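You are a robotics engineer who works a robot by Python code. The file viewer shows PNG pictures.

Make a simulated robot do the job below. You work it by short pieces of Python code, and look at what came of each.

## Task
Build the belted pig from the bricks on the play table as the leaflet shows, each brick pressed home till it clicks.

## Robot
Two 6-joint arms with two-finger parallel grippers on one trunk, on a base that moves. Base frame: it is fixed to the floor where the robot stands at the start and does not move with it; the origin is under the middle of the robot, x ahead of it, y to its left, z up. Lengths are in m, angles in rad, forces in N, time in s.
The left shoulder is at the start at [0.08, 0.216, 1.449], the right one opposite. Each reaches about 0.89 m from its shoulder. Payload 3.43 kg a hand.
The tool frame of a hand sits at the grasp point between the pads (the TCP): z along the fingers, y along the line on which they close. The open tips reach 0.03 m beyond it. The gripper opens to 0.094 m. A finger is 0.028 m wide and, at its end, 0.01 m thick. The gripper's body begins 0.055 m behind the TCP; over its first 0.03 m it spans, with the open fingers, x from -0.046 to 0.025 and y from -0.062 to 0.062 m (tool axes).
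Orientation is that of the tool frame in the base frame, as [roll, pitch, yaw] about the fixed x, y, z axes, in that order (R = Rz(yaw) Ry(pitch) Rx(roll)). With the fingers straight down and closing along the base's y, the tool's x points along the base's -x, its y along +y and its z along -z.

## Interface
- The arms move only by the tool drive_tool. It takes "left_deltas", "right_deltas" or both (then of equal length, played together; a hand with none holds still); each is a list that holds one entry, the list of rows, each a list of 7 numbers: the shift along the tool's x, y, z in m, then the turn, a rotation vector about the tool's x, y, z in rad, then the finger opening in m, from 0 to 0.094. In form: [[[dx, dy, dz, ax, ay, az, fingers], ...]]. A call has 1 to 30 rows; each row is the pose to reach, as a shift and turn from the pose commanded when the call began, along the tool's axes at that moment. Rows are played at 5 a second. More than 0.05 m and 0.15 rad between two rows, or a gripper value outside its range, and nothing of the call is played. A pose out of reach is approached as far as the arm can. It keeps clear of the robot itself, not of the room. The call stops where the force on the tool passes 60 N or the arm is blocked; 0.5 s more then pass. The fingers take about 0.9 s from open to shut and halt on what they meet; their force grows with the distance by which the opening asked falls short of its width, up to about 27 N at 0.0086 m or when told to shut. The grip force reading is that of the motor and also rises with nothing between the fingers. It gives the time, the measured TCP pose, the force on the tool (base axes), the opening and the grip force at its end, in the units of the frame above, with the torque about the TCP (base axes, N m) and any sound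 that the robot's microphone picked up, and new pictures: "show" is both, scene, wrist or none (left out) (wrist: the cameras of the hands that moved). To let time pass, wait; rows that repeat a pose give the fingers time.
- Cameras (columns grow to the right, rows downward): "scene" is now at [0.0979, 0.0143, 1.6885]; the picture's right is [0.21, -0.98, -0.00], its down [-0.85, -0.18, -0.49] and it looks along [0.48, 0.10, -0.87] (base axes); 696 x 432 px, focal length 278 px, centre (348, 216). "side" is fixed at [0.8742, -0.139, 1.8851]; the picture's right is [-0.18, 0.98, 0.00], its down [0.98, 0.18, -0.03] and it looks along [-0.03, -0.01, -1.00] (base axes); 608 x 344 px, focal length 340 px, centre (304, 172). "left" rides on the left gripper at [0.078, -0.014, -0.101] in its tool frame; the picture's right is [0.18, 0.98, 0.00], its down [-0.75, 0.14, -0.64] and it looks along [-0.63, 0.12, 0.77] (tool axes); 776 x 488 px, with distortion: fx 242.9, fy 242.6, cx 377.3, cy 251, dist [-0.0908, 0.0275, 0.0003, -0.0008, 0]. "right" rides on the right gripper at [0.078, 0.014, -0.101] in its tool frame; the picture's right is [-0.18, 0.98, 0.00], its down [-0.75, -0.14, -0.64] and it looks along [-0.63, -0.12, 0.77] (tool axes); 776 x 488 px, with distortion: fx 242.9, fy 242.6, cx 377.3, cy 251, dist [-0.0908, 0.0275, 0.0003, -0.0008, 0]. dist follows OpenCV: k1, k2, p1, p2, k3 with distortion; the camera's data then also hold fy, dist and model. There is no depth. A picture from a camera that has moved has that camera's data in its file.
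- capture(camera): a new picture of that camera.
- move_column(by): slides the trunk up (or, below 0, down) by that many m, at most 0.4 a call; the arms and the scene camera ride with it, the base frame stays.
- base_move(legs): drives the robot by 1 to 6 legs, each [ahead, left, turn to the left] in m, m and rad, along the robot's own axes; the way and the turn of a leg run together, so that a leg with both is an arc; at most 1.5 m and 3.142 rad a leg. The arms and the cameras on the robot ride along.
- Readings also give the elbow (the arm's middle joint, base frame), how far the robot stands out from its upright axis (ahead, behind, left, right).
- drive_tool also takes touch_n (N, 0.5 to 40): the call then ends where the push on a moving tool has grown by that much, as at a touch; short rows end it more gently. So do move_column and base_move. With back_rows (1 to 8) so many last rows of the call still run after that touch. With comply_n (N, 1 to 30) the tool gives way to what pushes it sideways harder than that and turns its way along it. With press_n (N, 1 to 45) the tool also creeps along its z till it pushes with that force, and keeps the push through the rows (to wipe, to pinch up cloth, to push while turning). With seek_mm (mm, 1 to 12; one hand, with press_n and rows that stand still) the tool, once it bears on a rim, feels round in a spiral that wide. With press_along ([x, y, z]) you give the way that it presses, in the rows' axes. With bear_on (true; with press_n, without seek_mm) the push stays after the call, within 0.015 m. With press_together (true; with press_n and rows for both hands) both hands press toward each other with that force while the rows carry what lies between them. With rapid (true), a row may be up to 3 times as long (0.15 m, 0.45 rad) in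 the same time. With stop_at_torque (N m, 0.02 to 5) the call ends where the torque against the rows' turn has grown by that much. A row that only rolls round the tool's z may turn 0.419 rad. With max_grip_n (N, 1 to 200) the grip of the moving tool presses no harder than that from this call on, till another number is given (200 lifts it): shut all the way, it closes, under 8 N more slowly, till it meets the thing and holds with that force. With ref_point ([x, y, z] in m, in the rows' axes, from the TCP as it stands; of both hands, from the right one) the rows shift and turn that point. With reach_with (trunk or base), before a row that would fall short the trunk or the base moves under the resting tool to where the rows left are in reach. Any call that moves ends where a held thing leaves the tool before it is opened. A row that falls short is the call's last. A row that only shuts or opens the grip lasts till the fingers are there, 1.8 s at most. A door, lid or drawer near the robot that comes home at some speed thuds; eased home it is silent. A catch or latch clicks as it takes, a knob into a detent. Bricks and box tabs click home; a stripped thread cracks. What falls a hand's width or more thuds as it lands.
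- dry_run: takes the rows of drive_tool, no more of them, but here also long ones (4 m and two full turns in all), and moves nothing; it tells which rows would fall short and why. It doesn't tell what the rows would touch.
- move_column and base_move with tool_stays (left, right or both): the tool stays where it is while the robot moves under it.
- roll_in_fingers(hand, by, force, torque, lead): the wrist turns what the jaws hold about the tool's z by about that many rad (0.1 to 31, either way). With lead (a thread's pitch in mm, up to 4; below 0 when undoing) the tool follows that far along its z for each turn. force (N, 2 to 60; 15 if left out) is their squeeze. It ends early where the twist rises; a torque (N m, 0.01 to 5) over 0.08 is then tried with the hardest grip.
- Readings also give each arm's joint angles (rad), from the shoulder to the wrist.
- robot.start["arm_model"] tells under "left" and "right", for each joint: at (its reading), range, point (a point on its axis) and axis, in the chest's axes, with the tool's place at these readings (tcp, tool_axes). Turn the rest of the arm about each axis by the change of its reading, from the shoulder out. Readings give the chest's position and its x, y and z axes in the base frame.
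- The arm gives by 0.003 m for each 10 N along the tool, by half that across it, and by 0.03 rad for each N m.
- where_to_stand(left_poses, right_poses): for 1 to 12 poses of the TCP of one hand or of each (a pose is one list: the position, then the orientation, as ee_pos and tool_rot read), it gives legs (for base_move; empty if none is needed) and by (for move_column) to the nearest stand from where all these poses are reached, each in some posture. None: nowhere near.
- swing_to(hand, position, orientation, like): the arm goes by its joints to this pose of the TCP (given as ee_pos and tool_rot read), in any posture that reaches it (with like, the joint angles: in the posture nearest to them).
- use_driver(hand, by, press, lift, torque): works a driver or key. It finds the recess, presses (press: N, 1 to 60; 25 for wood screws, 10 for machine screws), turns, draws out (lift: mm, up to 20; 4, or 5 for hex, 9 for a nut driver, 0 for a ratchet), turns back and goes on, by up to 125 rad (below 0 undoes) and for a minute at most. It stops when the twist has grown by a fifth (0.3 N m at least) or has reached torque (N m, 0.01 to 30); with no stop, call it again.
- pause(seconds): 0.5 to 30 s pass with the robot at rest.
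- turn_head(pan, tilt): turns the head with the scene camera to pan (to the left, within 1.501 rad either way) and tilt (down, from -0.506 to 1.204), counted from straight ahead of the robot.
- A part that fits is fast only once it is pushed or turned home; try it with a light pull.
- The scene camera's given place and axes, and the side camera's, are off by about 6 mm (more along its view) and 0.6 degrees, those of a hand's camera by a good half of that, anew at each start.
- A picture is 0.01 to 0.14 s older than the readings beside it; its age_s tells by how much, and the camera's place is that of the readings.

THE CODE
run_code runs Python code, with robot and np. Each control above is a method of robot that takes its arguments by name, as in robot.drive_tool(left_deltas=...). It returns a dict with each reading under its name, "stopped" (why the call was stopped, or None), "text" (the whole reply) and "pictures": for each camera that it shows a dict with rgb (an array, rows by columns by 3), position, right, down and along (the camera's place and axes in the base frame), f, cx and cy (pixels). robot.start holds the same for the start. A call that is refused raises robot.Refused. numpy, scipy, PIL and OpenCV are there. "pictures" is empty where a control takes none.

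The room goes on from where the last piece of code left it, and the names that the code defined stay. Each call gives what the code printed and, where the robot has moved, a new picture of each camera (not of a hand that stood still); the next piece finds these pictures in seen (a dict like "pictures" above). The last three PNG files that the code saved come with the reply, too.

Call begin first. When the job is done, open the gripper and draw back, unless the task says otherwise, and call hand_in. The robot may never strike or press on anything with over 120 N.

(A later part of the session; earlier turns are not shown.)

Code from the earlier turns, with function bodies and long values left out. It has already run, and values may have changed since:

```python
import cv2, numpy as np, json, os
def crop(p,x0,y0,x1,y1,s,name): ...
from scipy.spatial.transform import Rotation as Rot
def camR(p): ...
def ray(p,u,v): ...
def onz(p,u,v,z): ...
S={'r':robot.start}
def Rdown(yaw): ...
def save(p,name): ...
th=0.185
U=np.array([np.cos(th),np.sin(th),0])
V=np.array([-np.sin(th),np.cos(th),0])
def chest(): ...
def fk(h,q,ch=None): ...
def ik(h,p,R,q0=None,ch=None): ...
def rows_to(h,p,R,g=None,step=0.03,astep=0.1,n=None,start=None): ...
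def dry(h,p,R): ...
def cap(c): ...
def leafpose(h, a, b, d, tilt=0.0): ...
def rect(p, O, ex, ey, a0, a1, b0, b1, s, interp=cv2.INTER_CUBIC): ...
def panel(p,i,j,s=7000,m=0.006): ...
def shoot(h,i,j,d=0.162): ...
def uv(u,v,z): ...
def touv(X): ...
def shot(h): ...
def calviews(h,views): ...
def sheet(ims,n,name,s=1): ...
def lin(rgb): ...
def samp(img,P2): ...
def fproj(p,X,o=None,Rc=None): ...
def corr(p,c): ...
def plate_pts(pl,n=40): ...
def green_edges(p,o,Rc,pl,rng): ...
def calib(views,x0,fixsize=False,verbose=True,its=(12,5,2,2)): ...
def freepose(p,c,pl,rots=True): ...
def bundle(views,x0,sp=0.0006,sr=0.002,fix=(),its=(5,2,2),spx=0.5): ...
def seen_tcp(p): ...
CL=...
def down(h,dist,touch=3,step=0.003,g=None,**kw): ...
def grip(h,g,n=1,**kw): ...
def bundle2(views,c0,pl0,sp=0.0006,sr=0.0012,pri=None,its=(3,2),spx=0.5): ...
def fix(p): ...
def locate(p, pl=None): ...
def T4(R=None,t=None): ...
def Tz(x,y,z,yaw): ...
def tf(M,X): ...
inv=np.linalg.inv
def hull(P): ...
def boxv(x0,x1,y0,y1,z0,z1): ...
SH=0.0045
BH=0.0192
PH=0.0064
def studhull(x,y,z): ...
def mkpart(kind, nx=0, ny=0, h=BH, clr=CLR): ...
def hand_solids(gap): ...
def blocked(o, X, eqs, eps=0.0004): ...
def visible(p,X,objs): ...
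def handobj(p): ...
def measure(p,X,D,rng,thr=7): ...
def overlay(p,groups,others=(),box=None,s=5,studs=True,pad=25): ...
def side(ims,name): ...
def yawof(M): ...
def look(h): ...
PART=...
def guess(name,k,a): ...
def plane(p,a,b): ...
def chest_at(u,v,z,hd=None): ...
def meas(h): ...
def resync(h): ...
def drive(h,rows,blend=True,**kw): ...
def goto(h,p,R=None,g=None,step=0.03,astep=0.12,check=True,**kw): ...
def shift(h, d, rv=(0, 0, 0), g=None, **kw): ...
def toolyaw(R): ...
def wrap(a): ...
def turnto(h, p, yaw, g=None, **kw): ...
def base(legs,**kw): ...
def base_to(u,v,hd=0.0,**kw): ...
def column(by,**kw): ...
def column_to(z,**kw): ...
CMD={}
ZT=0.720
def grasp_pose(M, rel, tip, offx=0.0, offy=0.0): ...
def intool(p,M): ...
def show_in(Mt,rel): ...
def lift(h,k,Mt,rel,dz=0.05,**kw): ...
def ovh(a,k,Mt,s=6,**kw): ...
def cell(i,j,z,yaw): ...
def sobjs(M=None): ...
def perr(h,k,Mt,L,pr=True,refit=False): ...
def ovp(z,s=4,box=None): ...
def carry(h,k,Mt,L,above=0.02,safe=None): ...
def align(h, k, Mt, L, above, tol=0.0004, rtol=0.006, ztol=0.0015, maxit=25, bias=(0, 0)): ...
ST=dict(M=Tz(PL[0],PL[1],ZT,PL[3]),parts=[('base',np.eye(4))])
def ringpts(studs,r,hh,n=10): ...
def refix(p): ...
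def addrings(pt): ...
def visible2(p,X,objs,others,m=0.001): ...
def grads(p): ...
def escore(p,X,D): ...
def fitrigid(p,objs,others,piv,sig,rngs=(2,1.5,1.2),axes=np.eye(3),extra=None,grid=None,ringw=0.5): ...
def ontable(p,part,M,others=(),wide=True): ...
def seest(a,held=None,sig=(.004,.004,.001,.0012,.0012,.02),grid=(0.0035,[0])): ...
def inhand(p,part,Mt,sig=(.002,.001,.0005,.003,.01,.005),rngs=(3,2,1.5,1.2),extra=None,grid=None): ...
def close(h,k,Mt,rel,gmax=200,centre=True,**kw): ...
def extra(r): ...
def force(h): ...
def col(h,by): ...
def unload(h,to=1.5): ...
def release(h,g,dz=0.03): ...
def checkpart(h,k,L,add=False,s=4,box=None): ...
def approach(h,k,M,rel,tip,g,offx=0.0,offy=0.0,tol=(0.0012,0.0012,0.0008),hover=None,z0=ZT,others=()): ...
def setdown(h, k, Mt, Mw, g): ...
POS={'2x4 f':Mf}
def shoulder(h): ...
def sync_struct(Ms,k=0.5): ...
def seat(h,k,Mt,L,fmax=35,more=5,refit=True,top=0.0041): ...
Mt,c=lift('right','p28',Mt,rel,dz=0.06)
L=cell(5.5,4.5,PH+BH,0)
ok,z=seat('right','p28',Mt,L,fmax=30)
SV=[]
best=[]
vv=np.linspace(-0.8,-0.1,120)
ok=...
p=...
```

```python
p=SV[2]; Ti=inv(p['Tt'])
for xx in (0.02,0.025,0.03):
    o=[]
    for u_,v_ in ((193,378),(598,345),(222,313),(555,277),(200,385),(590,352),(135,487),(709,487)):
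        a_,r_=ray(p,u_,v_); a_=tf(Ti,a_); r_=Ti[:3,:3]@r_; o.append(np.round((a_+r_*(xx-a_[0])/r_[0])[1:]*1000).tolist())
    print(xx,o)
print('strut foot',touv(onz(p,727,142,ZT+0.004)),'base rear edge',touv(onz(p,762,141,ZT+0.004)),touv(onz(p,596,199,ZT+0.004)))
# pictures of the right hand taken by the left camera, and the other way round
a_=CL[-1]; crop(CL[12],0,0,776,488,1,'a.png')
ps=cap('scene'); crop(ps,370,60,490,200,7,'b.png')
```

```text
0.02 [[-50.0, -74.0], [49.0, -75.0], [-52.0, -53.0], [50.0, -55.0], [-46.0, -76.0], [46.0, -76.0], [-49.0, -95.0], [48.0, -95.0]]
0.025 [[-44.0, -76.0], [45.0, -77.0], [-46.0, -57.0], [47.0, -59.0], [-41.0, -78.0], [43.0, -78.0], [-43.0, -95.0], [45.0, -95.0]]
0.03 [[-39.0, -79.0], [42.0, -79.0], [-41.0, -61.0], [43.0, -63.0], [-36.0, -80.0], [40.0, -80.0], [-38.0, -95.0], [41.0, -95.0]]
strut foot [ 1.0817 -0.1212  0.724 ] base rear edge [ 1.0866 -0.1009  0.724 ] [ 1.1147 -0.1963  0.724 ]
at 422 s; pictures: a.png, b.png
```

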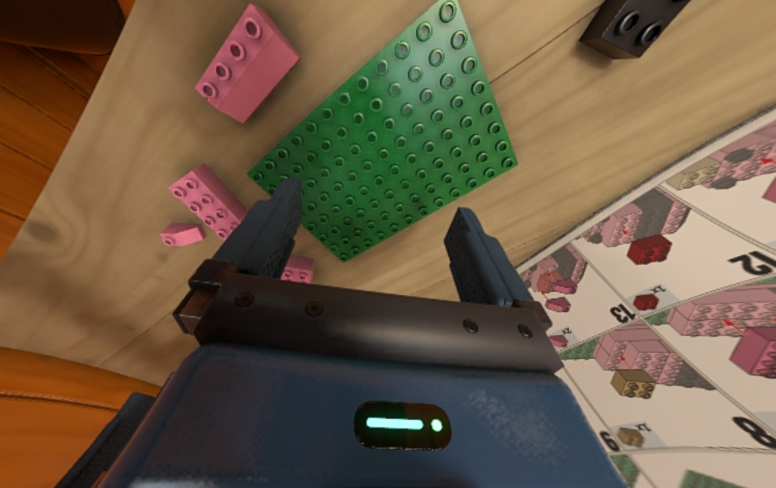

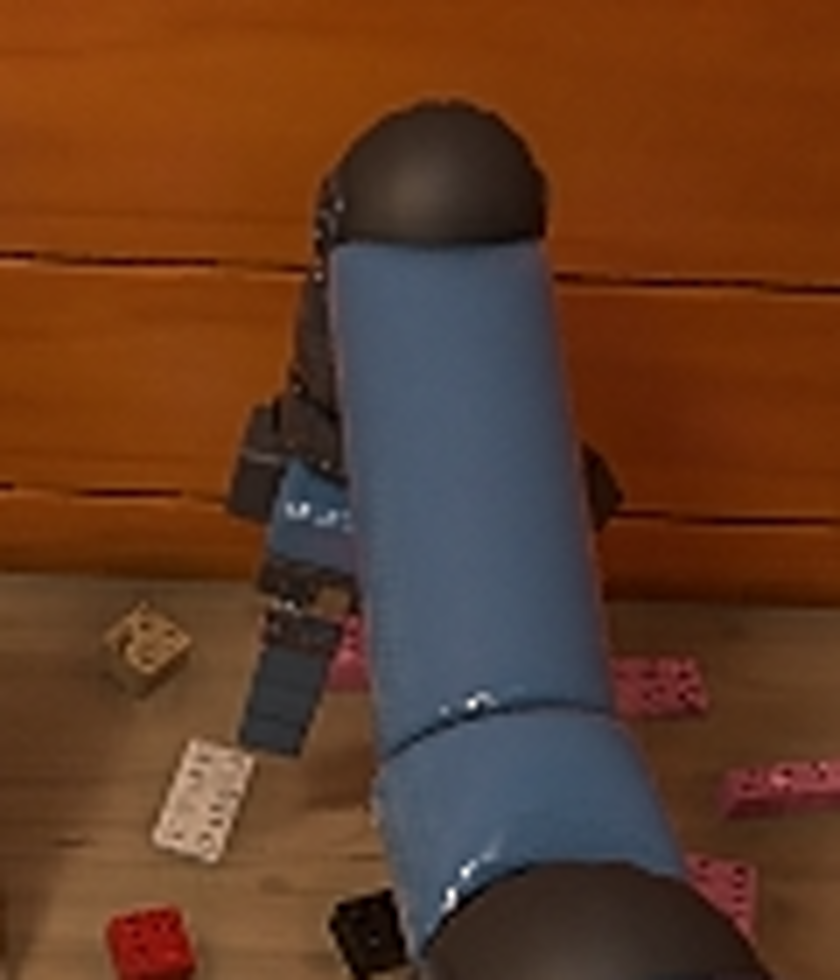

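```python
def hand_solids(gap):
    g=gap/2; s=[]
    for k in(-1,1):
        s.append(hull(boxv(-.0147,.0147,k*(g-.0005),k*(g+.0115),0.0,.0305)))
        s.append(hull(boxv(-.0155,.0155,k*(g-.0005),k*(g+.016),-.06,.003)))
    s.append(hull(boxv(-.046,.022,-.053,.053,-.09,-.053)))
    return s
rel=np.pi/2
turnto('right',uv(1.08,-0.50,0.81),th+1.637,g=0.036)
column_to(1.225)
M,Mt,a=approach('right','p28',POS['long b'],rel,PH+0.0014,0.036,offx=0.016,tol=(0.0012,0.0012,0.0004),hover=0.775)
print(S['r']['right_joint angles'],S['r']['right_wrist_force'])
Mt,b=close('right','p28',Mt,rel)
save(ovh(b,'p28',Mt,s=4),'a.png')
```

```text
chest 1.2253 None
 hover fit [ 1.1152 -0.5261  0.7197] 0.068 278 0.94
   in tool: xyz=[14.8  -0.29 37.43] rot(mrad)=[0.1 1.3 5.5] 274 0.94
[0.305, 0.904, 0.0, 0.571, 0.0, -1.475, -1.787] [-0.5, 0.2, -0.6]
 gap 0.0244 grip 27.1 F [-0.2, 0.0, 0.3] in tool: xyz=[14.81 -0.01 37.29] rot(mrad)=[0.1 1.  2. ] 230 0.93
at 429 s; pictures: scene, right, left, side, a.png
```

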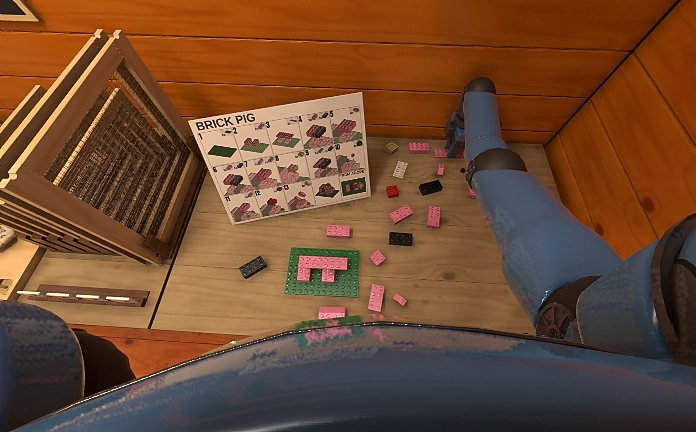

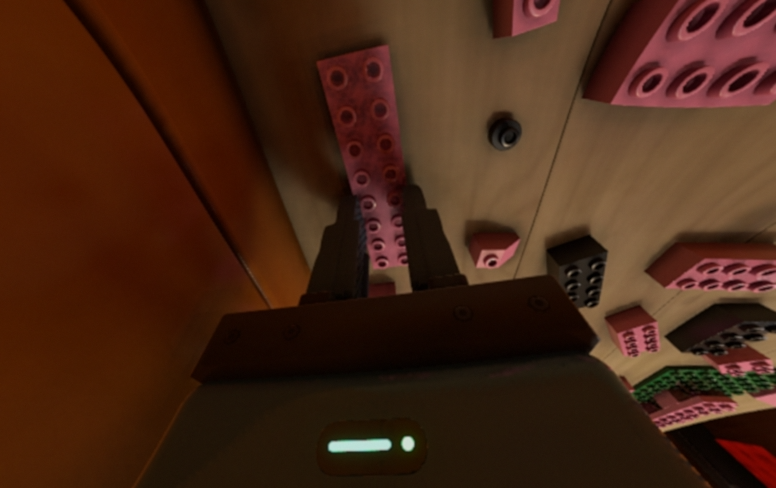

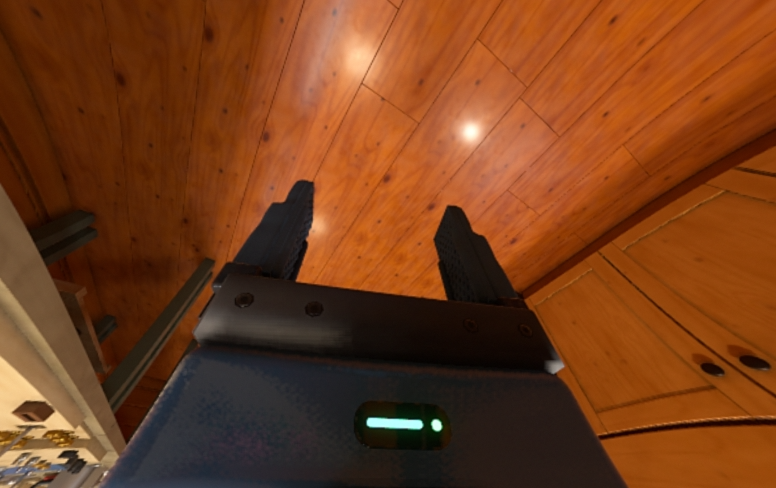

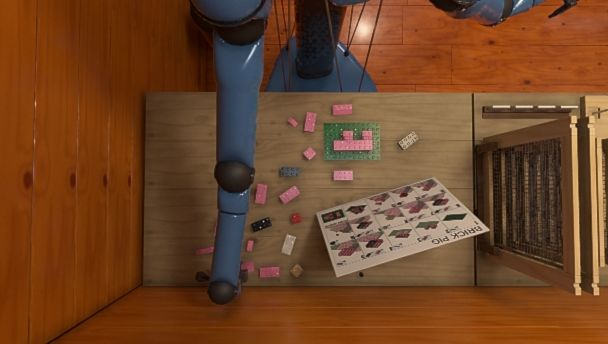

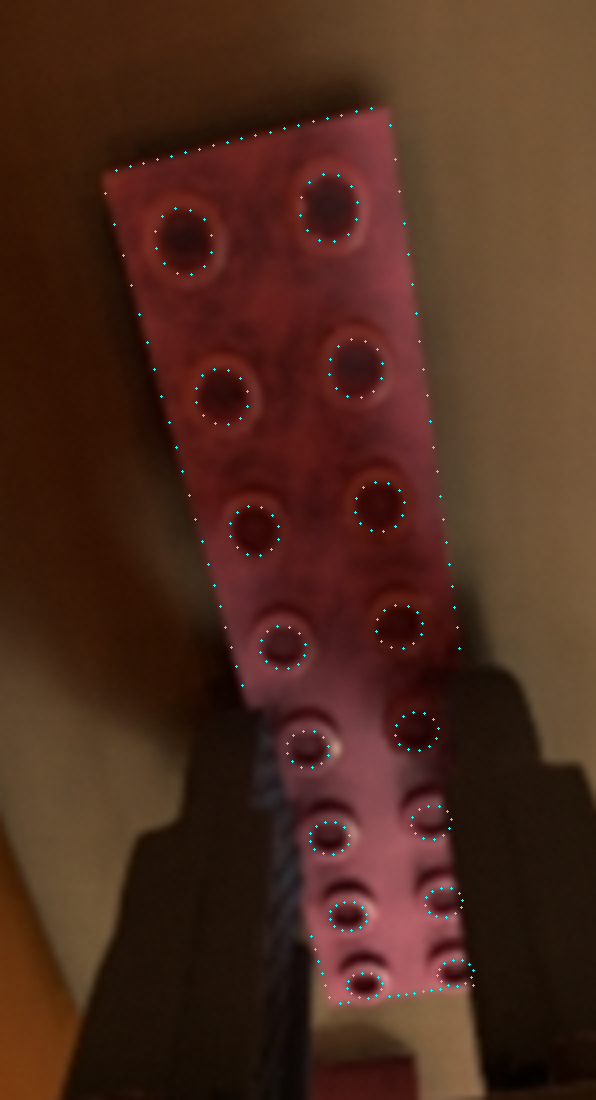

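```python
column(0.01); a=look('right'); M_,i=inhand(a,PART['p28'],Mt); print(show_in(M_,rel),i['inl'],S['r']['right_finger_gap'])
assert abs(M_[2,3]-Mt[2,3])<0.001
column(0.05)
goto('right',uv(1.0,-0.48,0.80),step=0.015)
column_to(1.335)
goto('right',uv(0.85,-0.40,0.84),step=0.015)
a=look('right'); Mt,i=inhand(a,PART['p28'],Mt); print(show_in(Mt,rel),i['inl'],S['r']['right_finger_gap'])
L=cell(5.5,2.5,PH+BH,0)
Tt=ST['M']@L@inv(Mt); goto('right',Tt[:3,3]+[0,0,0.035],Rdown(toolyaw(Tt[:3,:3])),step=0.015)
z=perr('right','p28',Mt,L,refit=True); print(show_in(z['Mt'],rel)); sync_struct(z['Ms'])
z=align('right','p28',Mt,L,0.010,tol=0.0005,rtol=0.004)
save(ovp(z,box=(230,20,530,290)),'a.png')
```

```text
in tool: xyz=[14.83 -0.07 37.16] rot(mrad)=[0.3 0.7 3.6] 0.8913043478260869 0.0244
chest 1.334 None
in tool: xyz=[14.81 -0.06 37.45] rot(mrad)=[0.2 0.6 2.8] 0.905829596412556 0.0244
  off(mm, part axes)=[ 0.18 -1.55 35.49] rot(mrad)=[ 0.2  0.2 -2.4] n=508 inl=0.88 sd=[0.11 0.1  0.2 ] F=[0.3, 0.2, 0.4]
in tool: xyz=[14.69 -0.06 37.51] rot(mrad)=[0.2 0.2 4.3]
  off(mm, part axes)=[ 0.17 -1.68 35.55] rot(mrad)=[-0.3  0.3 -0.8] n=509 inl=0.87 sd=[0.11 0.1  0.2 ] F=[0.3, 0.2, 0.4]
  off(mm, part axes)=[ 1.27 -0.1  10.06] rot(mrad)=[-1.2 -1.1 -0.4] n=478 inl=0.89 sd=[0.09 0.08 0.17] F=[-0.1, -0.3, -0.5]
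  off(mm, part axes)=[-0.11  0.34  9.23] rot(mrad)=[-1.7 -0.1 -0.8] n=471 inl=0.90 sd=[0.09 0.08 0.16] F=[-0.2, -0.6, -0.1]
at 444 s; pictures: scene, right, left, side, a.png
```

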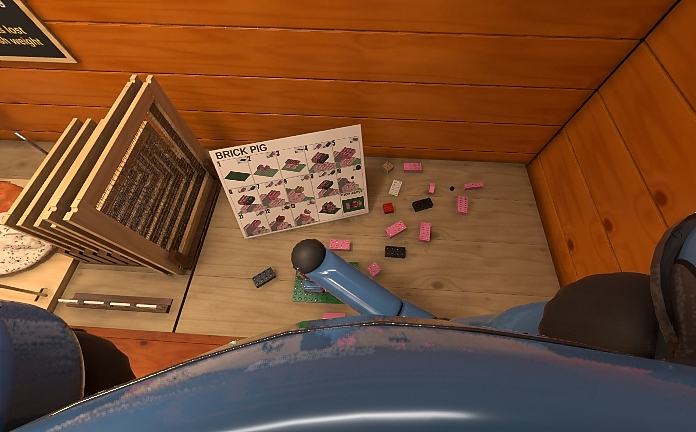

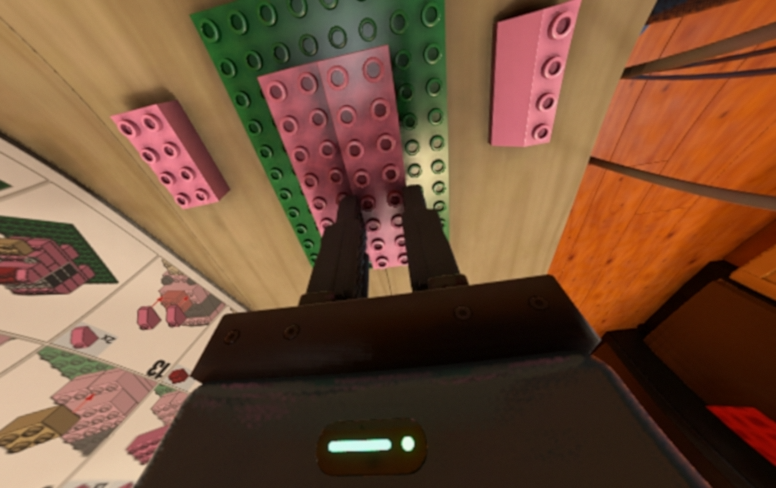

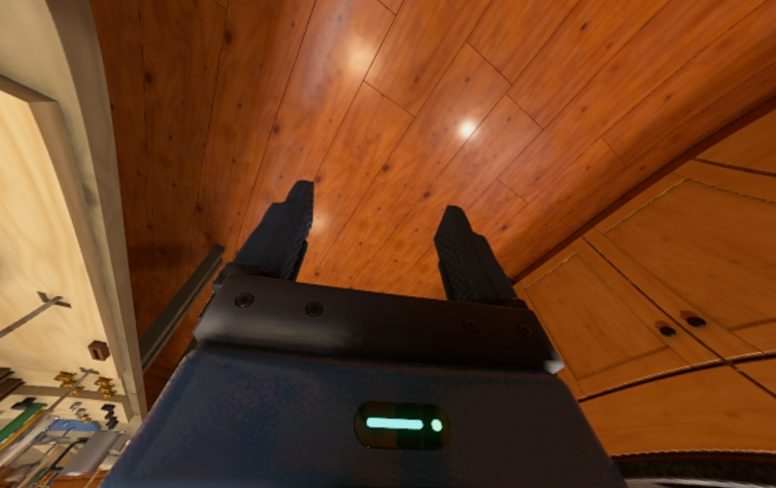

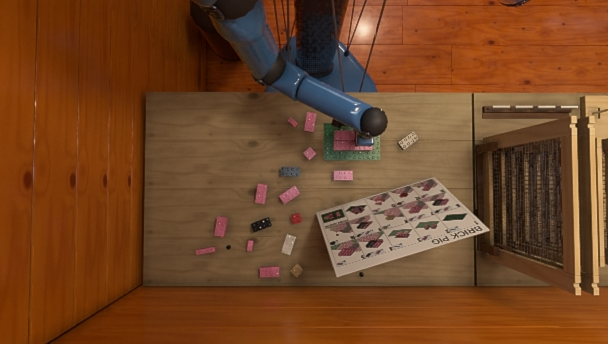

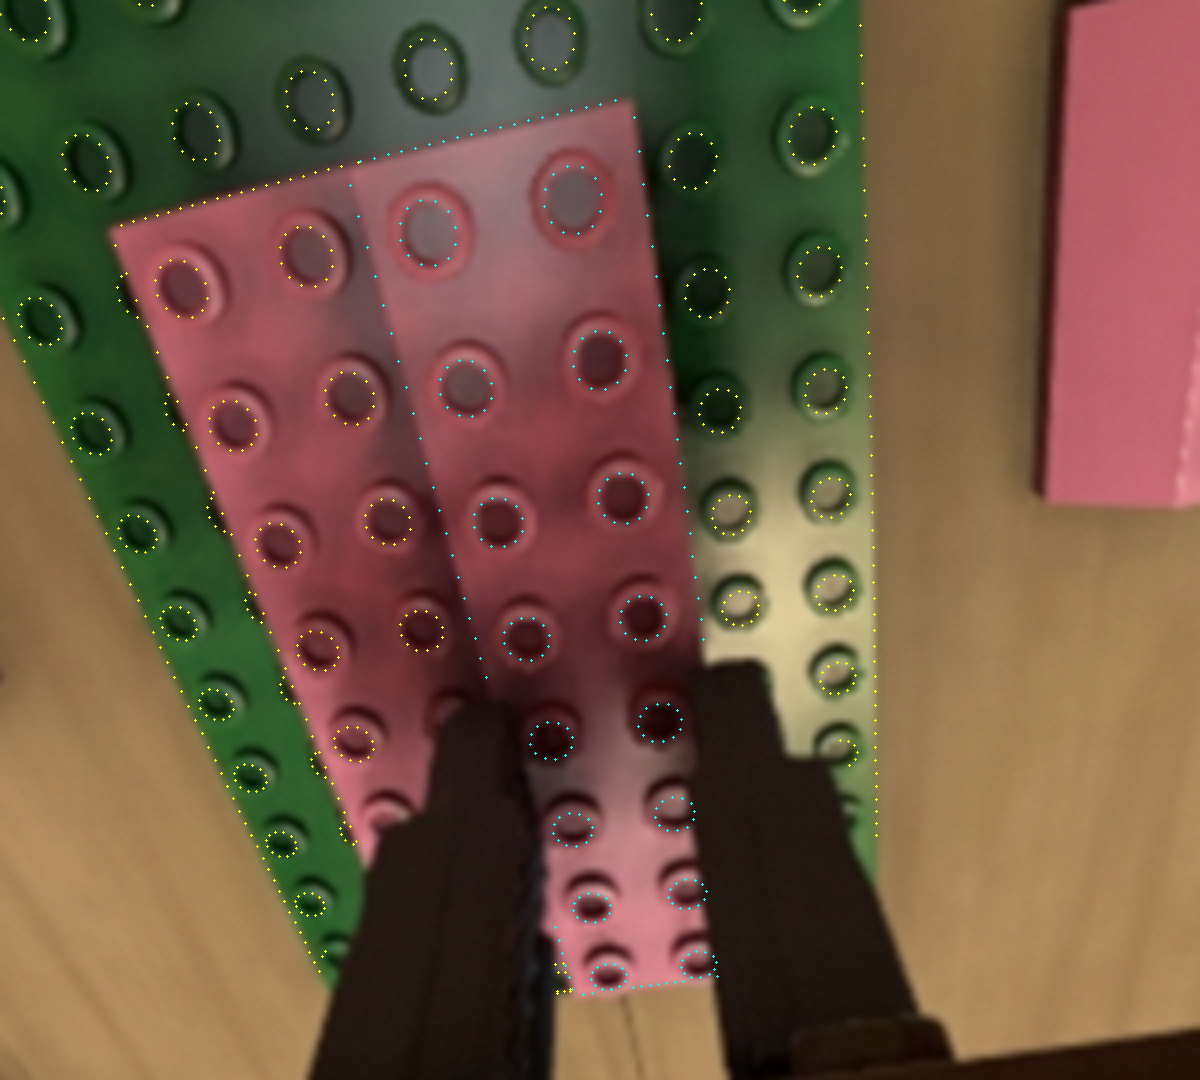

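```python
def lower(h,k,Mt,L,f=2.5,step=0.001,n=14,zmin=0.003):
    for _ in range(n):
        F,hd=col(h,-step); z=perr(h,k,Mt,L)
        if F[2]>f or z['e'][2]<zmin: break
    print('  F',F,'M',S['r'][h+'_moment']); return z
z=lower('right','p28',Mt,L)
z=perr('right','p28',Mt,L,refit=True); print(show_in(z['Mt'],rel))
```

```text
off(mm, part axes)=[-0.03  0.41  8.03] rot(mrad)=[-1.3  1.9 -0.2] n=476 inl=0.91 sd=[0.09 0.08 0.16] F=[0.8, -0.1, 0.0]
  off(mm, part axes)=[0.   0.64 6.63] rot(mrad)=[-3.1 -0.4 -1.5] n=473 inl=0.92 sd=[0.09 0.08 0.16] F=[-0.2, -0.2, -0.3]
  off(mm, part axes)=[-0.01  0.6   6.61] rot(mrad)=[-3.2 -0.3 -1.5] n=471 inl=0.93 sd=[0.08 0.08 0.16] F=[0.3, 0.6, 0.5]
  off(mm, part axes)=[0.04 0.71 5.46] rot(mrad)=[-1.   0.9 -0.5] n=465 inl=0.92 sd=[0.08 0.08 0.16] F=[-0.3, 0.5, -0.1]
  off(mm, part axes)=[-0.97  0.77  4.23] rot(mrad)=[-0.8  0.8  0.1] n=475 inl=0.87 sd=[0.09 0.08 0.16] F=[0.2, -1.0, -0.3]
  off(mm, part axes)=[-0.96  0.82  4.22] rot(mrad)=[-0.8 -0.4 -0.1] n=473 inl=0.88 sd=[0.09 0.08 0.16] F=[0.4, -0.2, 3.2]
  F [-0.16 -0.28  2.87] M [-0.04, -0.03, 0.0]
  off(mm, part axes)=[-1.06  0.99  4.12] rot(mrad)=[-0.4 -0.4 -0.8] n=474 inl=0.87 sd=[0.09 0.08 0.16] F=[0.4, -0.2, 3.2]
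in tool: xyz=[14.64  0.04 37.56] rot(mrad)=[0.1 0.2 3.5]
at 451 s; pictures: scene, right, left, side
```

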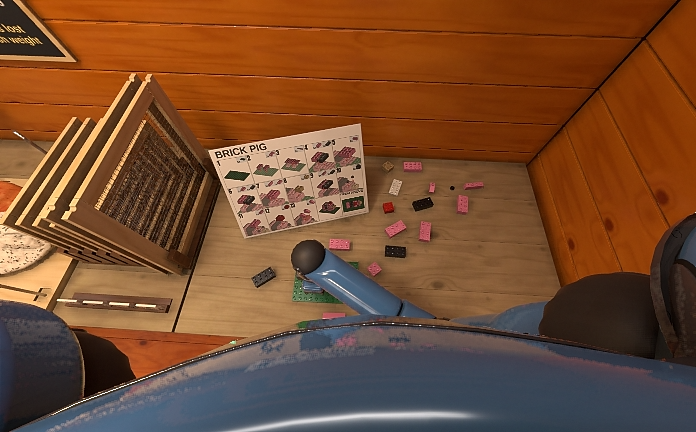

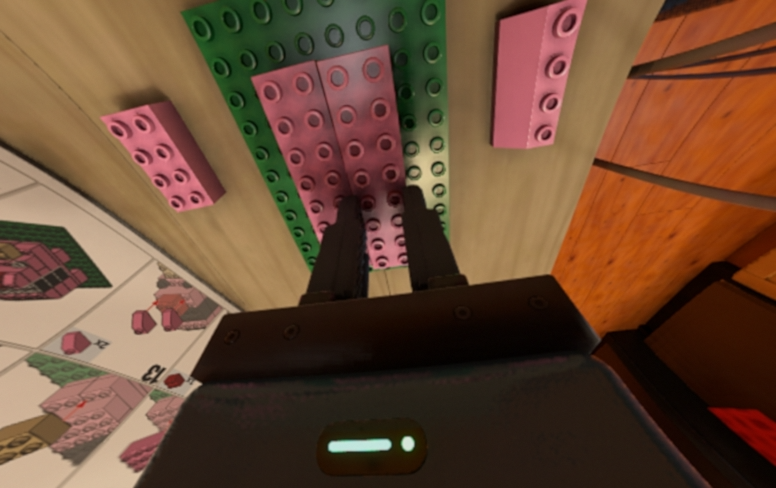

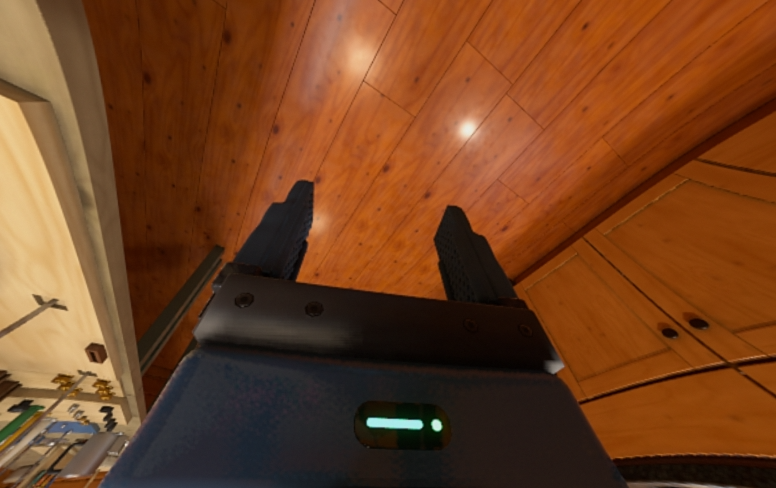

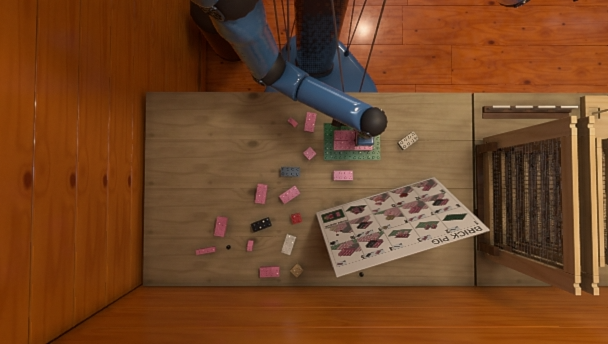

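```python
def engage(h,k,Mt,L,top=0.0039,tol=0.0004,tries=5,above=0.0060,f=2.0,bias=(0,0),rtol=0.006):
    for t in range(tries):
        z=align(h,k,Mt,L,above,tol=tol,rtol=rtol,ztol=0.0012,bias=bias)
        z=lower(h,k,Mt,L,f=f,step=0.0011)
        if z['e'][2]<top and np.abs(z['e'][:2]).max()<0.0006: return True,z
        print('  not in; retry'); column(0.003)
    return False,z
column(0.003)
ok,z=engage('right','p28',Mt,L); print(ok)
```

```text
off(mm, part axes)=[-0.86 -0.1   5.9 ] rot(mrad)=[-0.6  1.  -0.8] n=471 inl=0.92 sd=[0.09 0.08 0.16] F=[-0.8, 0.4, 0.4]
  off(mm, part axes)=[1.36 0.66 6.4 ] rot(mrad)=[-1.7  1.4 -0.6] n=465 inl=0.91 sd=[0.08 0.08 0.16] F=[-0.6, 0.2, -0.3]
  off(mm, part axes)=[-0.07 -0.06  6.33] rot(mrad)=[-1.9 -0.8 -1. ] n=476 inl=0.91 sd=[0.09 0.08 0.16] F=[0.7, -0.9, 0.1]
  off(mm, part axes)=[0.01 0.12 4.83] rot(mrad)=[-0.4  0.5 -0.1] n=482 inl=0.88 sd=[0.08 0.08 0.16] F=[-0.3, 0.3, -0.2]
  off(mm, part axes)=[-0.05 -0.16  3.58] rot(mrad)=[-3.2  0.3  0.6] n=488 inl=0.92 sd=[0.08 0.08 0.14] F=[0.2, -0.1, -0.5]
  off(mm, part axes)=[-0.06 -0.15  3.41] rot(mrad)=[-2.7 -0.3  0.5] n=488 inl=0.93 sd=[0.08 0.08 0.15] F=[-0.8, -1.7, 2.1]
  F [-0.31 -1.07  2.78] M [-0.01, -0.03, 0.02]
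True
at 458 s; pictures: scene, side
```

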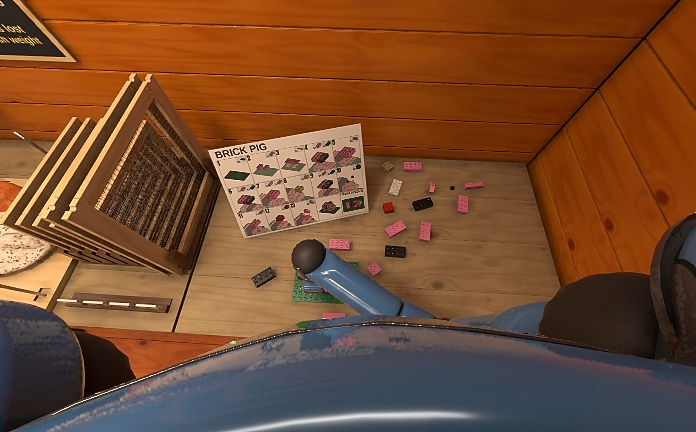

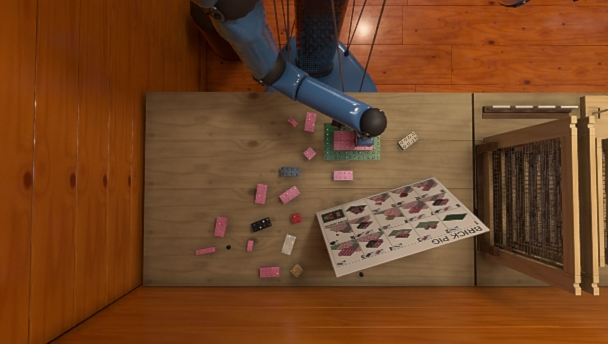

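```python
def partoff(h,k,L,z0=0.0,pr=True,a=None):
    a=a or look(h); M0=lambda Ms:Ms@L@T4(None,[0,0,z0])
    Ms,i=seest(a,(k,inv(a['Tt'])@M0(ST['M']))); m=M0(Ms)
    Md,j=fitrigid(a,[(PART[k],m)],[handobj(a)]+[(dict(sol=[e+np.array([0,0,0,0.001]) for e in pt['sol']+pt['ssol']]),M) for pt,M in sobjs(Ms)],m[:3,3],[.002,.002,.002,.02,.02,.03],rngs=(3,2,1.5,1.2))
    E=inv(Ms@L)@Md@m
    if pr: print('  part off(mm)',np.round(E[:3,3]*1000,2),'rot',np.round(Rot.from_matrix(E[:3,:3]).as_rotvec()*1000,1),j['n'],round(j['inl'],2),'sd',np.round(j['sd'][:3]*1000,2))
    return E,Ms,a
def presstop(h,k,L,at,fmax=30,z0=0.0034,yaw=None,until_click=True,more=4):
    # shut fingers press on the studs of part k; at = (X,Y) on the part
    top=tf(ST['M']@L,[at[0],at[1],PART[k]['h']+SH+z0]); R=Rdown(yawof(ST['M'])+np.pi/2 if yaw is None else yaw)
    goto(h,top+[0,0,0.038],R,g=0.0); 
    for it in range(6):
        E,Ms,a=partoff(h,k,L,z0); t=tf(Ms@L,[at[0],at[1],PART[k]['h']+SH+z0]); e=a['tcp']-t-[0,0,0.033]
        if np.abs(e[:2]).max()<0.001 and abs(e[2])<0.002: break
        shift(h,-e)
    clicks=0
    for n in range(20):
        F,hd=col(h,-0.002); clicks+=bool(hd); print('     F',F)
        if (clicks and until_click) or F[2]>fmax: break
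    if clicks and more: F,hd=col(h,-more*0.0004); print('     F',F)
    unload(h); column(0.004); return clicks
col('right',0.0005); grip('right',0.029); column(0.012)
E,Ms,a=partoff('right','p28',L,0.0034); sync_struct(Ms)
assert np.abs(E[:2,3]).max()<0.0007
n=presstop('right','p28',L,(0,0.016)); print('clicks',n)
shift('right',[0,0,0.02],g=0.06)
im,Ms=checkpart('right','p28',L,add=n>0,box=(230,20,530,290)); save(im,'a.png'); sync_struct(Ms)
```

```text
part off(mm) [-0.07  0.09  3.33] rot [ 8.6  0.6 -1. ] 238 0.95 sd [0.16 0.1  0.31]
  part off(mm) [-0.09  0.05  3.05] rot [ 2.2  1.  -2.3] 147 1.0 sd [0.19 0.13 0.69]
  part off(mm) [-0.03  0.04  3.14] rot [ 3.2  0.5 -2. ] 150 0.99 sd [0.18 0.12 0.66]
     F [ 0.02  0.02 -0.06]
     F [ 0.29 -0.71  3.02]
     F [-0.19 -1.31  5.23]
     F [-0.12 -2.31 10.56]
     F [-0.16 -3.51 15.8 ]
     F [-0.09 -3.68 16.29]
   heard: click
     F [-0.51 -1.97 17.04]
     F [-0.46 -5.36 22.67]
clicks 1
  placed off(mm) [-0.15  0.14 -0.23] rot [ 7.   3.5 -1.8] 277 0.92 sd [0.11 0.1  0.34] | plate moved [0.4 0.7 0.2] 1.4 875 0.79
at 478 s; pictures: scene, right, left, side, a.png
```

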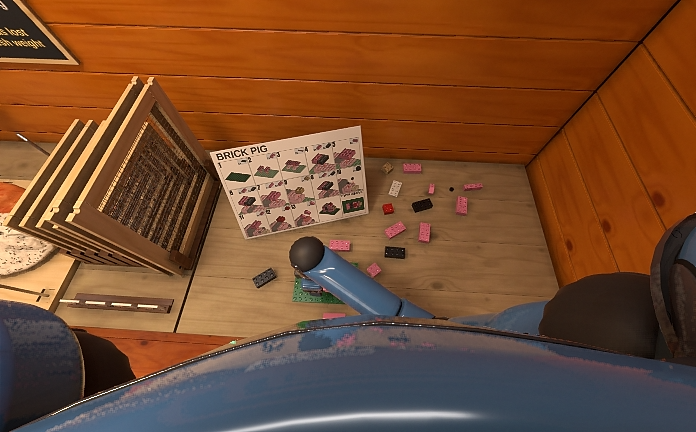

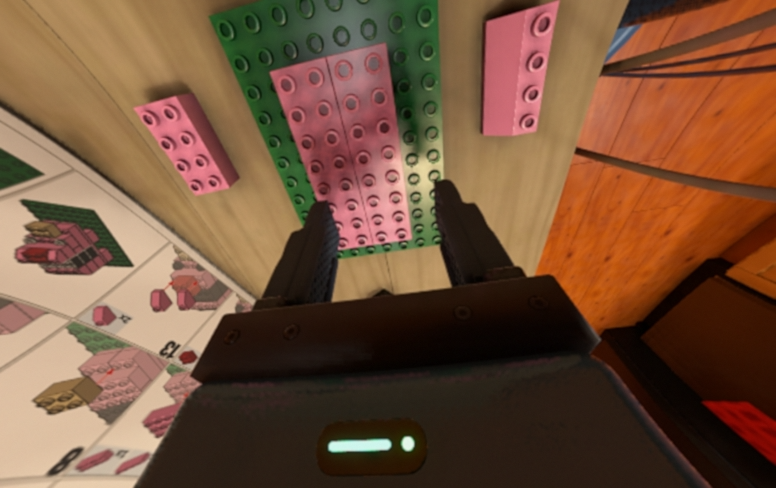

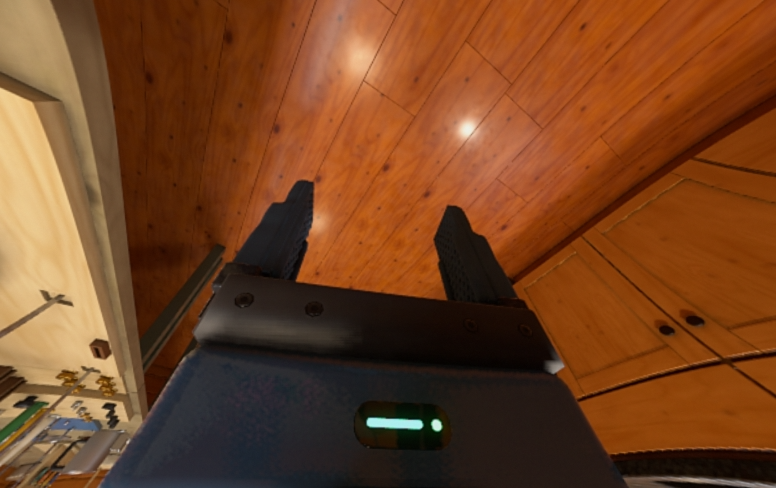

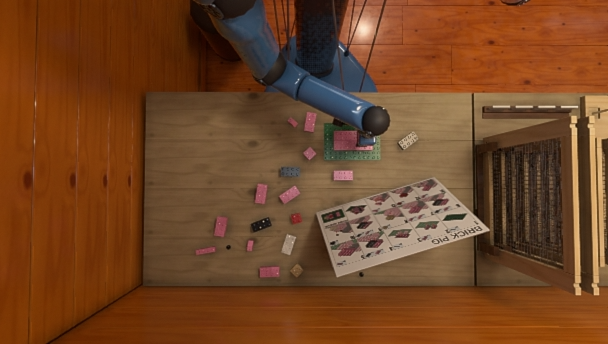

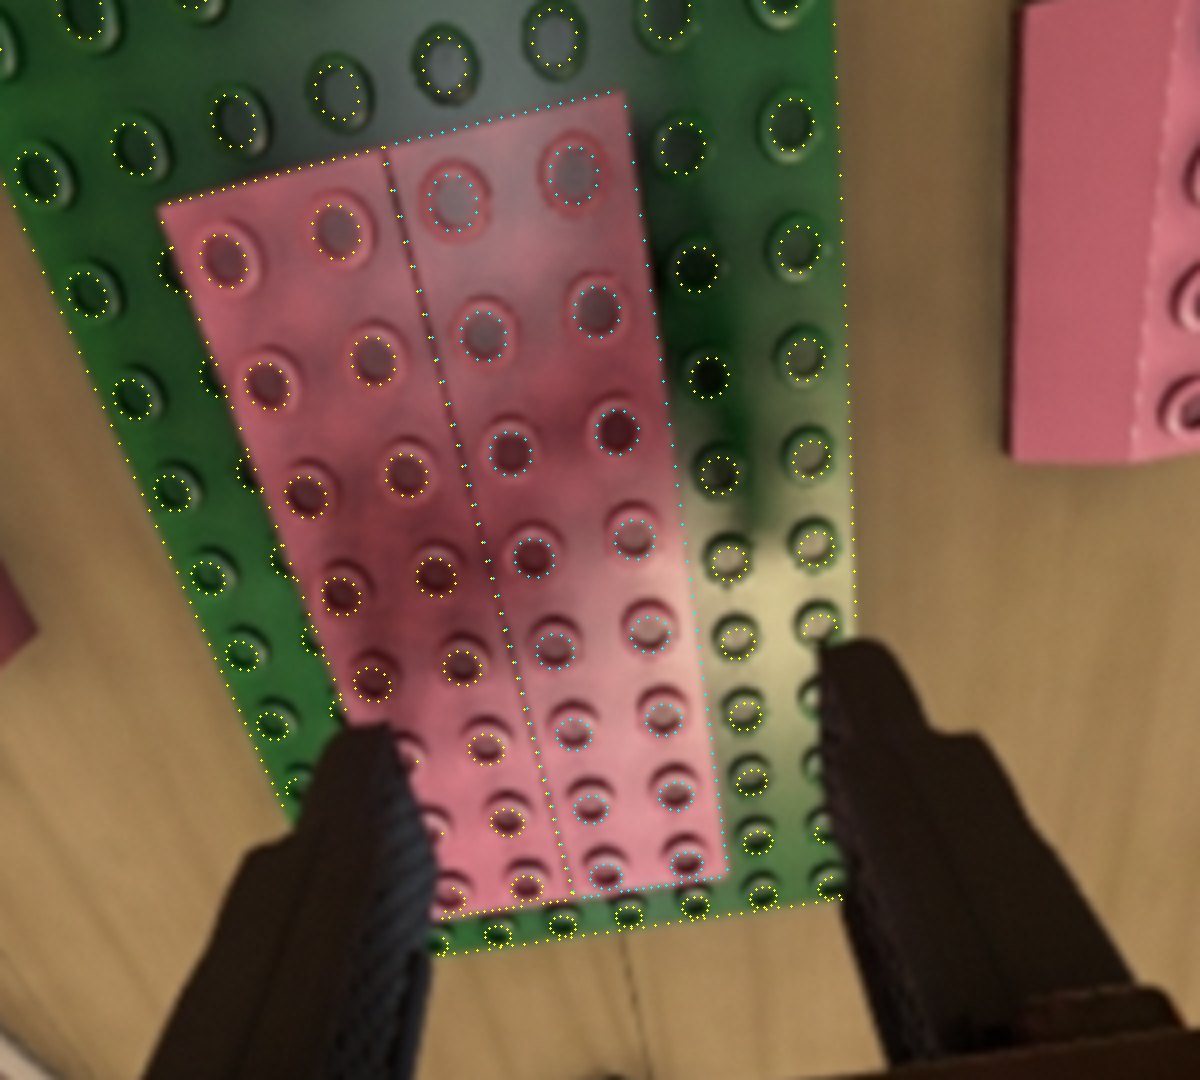

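```python
def W(u,v,ya): return T4(None,uv(u,v,ZT))@Tz(0,0,0,th+ya)
POS.update({'2x4 a':W(0.6258,-0.2718,1.41),'2x4 c':W(0.8701,-0.3406,0.595),'blk a':W(0.7929,-0.3382,-0.033),'2x4 b':W(0.867,-0.437,1.42),'2x4 d':W(0.977,-0.572,1.42),'blk c':W(0.687,0.06,0.62),'slope':W(0.583,-0.162,0.03),'1x2 a':W(0.623,-0.331,0.9)})
def stop_z():
    return ZT+max(L[2,3]+PART[k]['h'] for k,L in ST['parts'])+SH
def put(h,k,Mt,L,away=(0,0),g=0.080,fmax=32,more=4,tol=0.0004,seatit=True,above=0.0062):
    Rs=ST['M'][:3,:3]; aw=Rs@np.array([away[0],away[1],0.]); zc=stop_z()+0.012   # the part's bottom passes over all that stands
    Tt=ST['M']@L@inv(Mt); yaw=toolyaw(Tt[:3,:3]); ab=zc-(ST['M']@L)[2,3]; ph=Tt[:3,3]+[0,0,ab]+aw*0.002
    need=ph[2]+0.51
    if S['r']['chest position'][2]<need: column_to(need+0.005)
    if CMD[h][2,3]<ph[2]: shift(h,[0,0,ph[2]-CMD[h][2,3]])
    turnto(h,ph,yaw,step=0.025)
    z=perr(h,k,Mt,L); sync_struct(z['Ms'],0.7); assert np.abs(z['e'][:2]).max()<0.007 and z['i']['inl']>0.6
    if np.abs(z['w']).max()>0.005: shift(h,[0,0,0.002],-z['ww'])
    Tt=ST['M']@L@inv(Mt); p=CMD[h][:3,3].copy(); p[:2]=Tt[:2,3]+aw[:2]*0.002; goto(h,p)
    p[2]=Tt[2,3]+above+0.0025; r=goto(h,p,step=0.008,touch_n=4)
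    if r['stopped']: raise RuntimeError('touched on the way down')
    bias=L[:3,:3].T@np.array([away[0],away[1],0.])*0.00015
    ok,z=engage(h,k,Mt,L,tol=tol,bias=bias[:2],above=above)
    if not ok: raise RuntimeError('not engaged')
    sync_struct(z['Ms'])
    if not seatit: return z
    clicks=0
    for n in range(16):
        F,hd=col(h,-0.002); clicks+=bool(hd); print('     F',F,end='')
        if clicks or F[2]>fmax: break
    z=perr(h,k,Mt,L,refit=True); print('  ',show_in(z['Mt'],0)[:34])
    if not clicks: raise RuntimeError('no click')
    if more: F,hd=col(h,-more*0.0004); print('     F',F)
    release(h,g); im,Ms=checkpart(h,k,L,add=True); sync_struct(Ms); return im
def fetch(h,nm,k,rel=0,tip=0.008,g=0.080,dz=0.05,**kw):
    zs=max(CMD[h][2,3],stop_z()+0.045)
    if zs>CMD[h][2,3]+0.002: shift(h,[0,0,zs-CMD[h][2,3]])
    M,Mt,a=approach(h,k,POS[nm],rel,tip,g,**kw); POS[nm]=M
    Mt,b=close(h,k,Mt,rel); Mt,c=lift(h,k,Mt,rel,dz=dz); return Mt,c
Z1=PH+BH+PH
column_to(1.36)
Mt,c=fetch('right','2x4 c','b24')
L=cell(2.5,3.5,Z1,np.pi/2); im=put('right','b24',Mt,L); save(im,'a.png')
```

```text
chest 1.3605 None
 hover fit [ 0.8707 -0.3416  0.7191] 0.596 244 0.89
   in tool: xyz=[-1.21  1.51 36.76] rot(mrad)=[ 1.7  0.7 -1. ] 232 0.89
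   in tool: xyz=[-0.6   0.56 37.2 ] rot(mrad)=[ 1.9  1.4 -0.6] 231 0.88
   in tool: xyz=[-0.48  0.46 37.97] rot(mrad)=[ 1.7  0.8 -3.6] 235 0.88
 gap 0.0623 grip 27.5 F [0.0, -0.3, -0.6] in tool: xyz=[-1.85 -0.02 38.05] rot(mrad)=[ 0.1  0.6 -0.6] 163 0.85
 lifted gap 0.0623 in tool: xyz=[-1.94 -0.14 38.08] rot(mrad)=[ 0.3  0.8 -1.1] 185 0.87 [0.19 0.2  0.33 1.96 1.94 3.02]
  off(mm, part axes)=[-2.05 -0.24 16.02] rot(mrad)=[-1.  -0.4  4.3] n=560 inl=0.86 sd=[0.1  0.08 0.18] F=[-1.0, 0.4, -0.3]
  off(mm, part axes)=[-1.84 -1.72  8.53] rot(mrad)=[ 0.1 -1.1  3. ] n=571 inl=0.84 sd=[0.1  0.07 0.18] F=[0.3, -0.1, -0.9]
  off(mm, part axes)=[0.39 0.28 6.44] rot(mrad)=[-1.  -0.7  2.9] n=552 inl=0.85 sd=[0.1  0.07 0.17] F=[-0.7, -1.4, -0.9]
  off(mm, part axes)=[0.53 0.22 5.24] rot(mrad)=[-0.8  0.3  2.9] n=545 inl=0.86 sd=[0.1  0.07 0.17] F=[-0.7, -0.7, 0.9]
  off(mm, part axes)=[0.69 0.17 4.91] rot(mrad)=[-0.8  0.3  2.9] n=549 inl=0.85 sd=[0.1  0.07 0.17] F=[-1.0, -0.7, 0.5]
  off(mm, part axes)=[ 0.49 -0.09  3.79] rot(mrad)=[ 0.1 -0.8  2.2] n=544 inl=0.86 sd=[0.09 0.07 0.17] F=[-0.9, 0.6, 0.1]
  off(mm, part axes)=[ 0.32 -0.08  3.14] rot(mrad)=[ 0.4 -1.8  1. ] n=548 inl=0.86 sd=[0.1  0.07 0.17] F=[-0.3, 0.6, 1.8]
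  F [0.18 0.61 2.06] M [0.02, 0.05, -0.01]
     F [-0.18 -1.26  6.43]     F [-0.23 -2.31 10.83]     F [-0.29 -2.73 15.37]   heard: click
     F [-0.59 -2.68 13.98]  off(mm, part axes)=[ 0.4  -0.11 -0.38] rot(mrad)=[-2.3  1.2  1. ] n=545 inl=0.87 sd=[0.09 0.07 0.16] F=[0.2, -2.4, 14.0]
   in tool: xyz=[-1.99 -0.17 38.15] r
     F [-0.34 -3.3  18.28]
  unloaded [ 0.43 -0.16  0.99]
  placed off(mm) [ 0.16 -0.14 -0.29] rot [-3.9 -5.2  2.2] 248 0.96 sd [0.15 0.26 0.4 ] | plate moved [-0.8 -0.3  0.9] 1.5 793 0.78
at 510 s; pictures: scene, right, left, side, a.png
```

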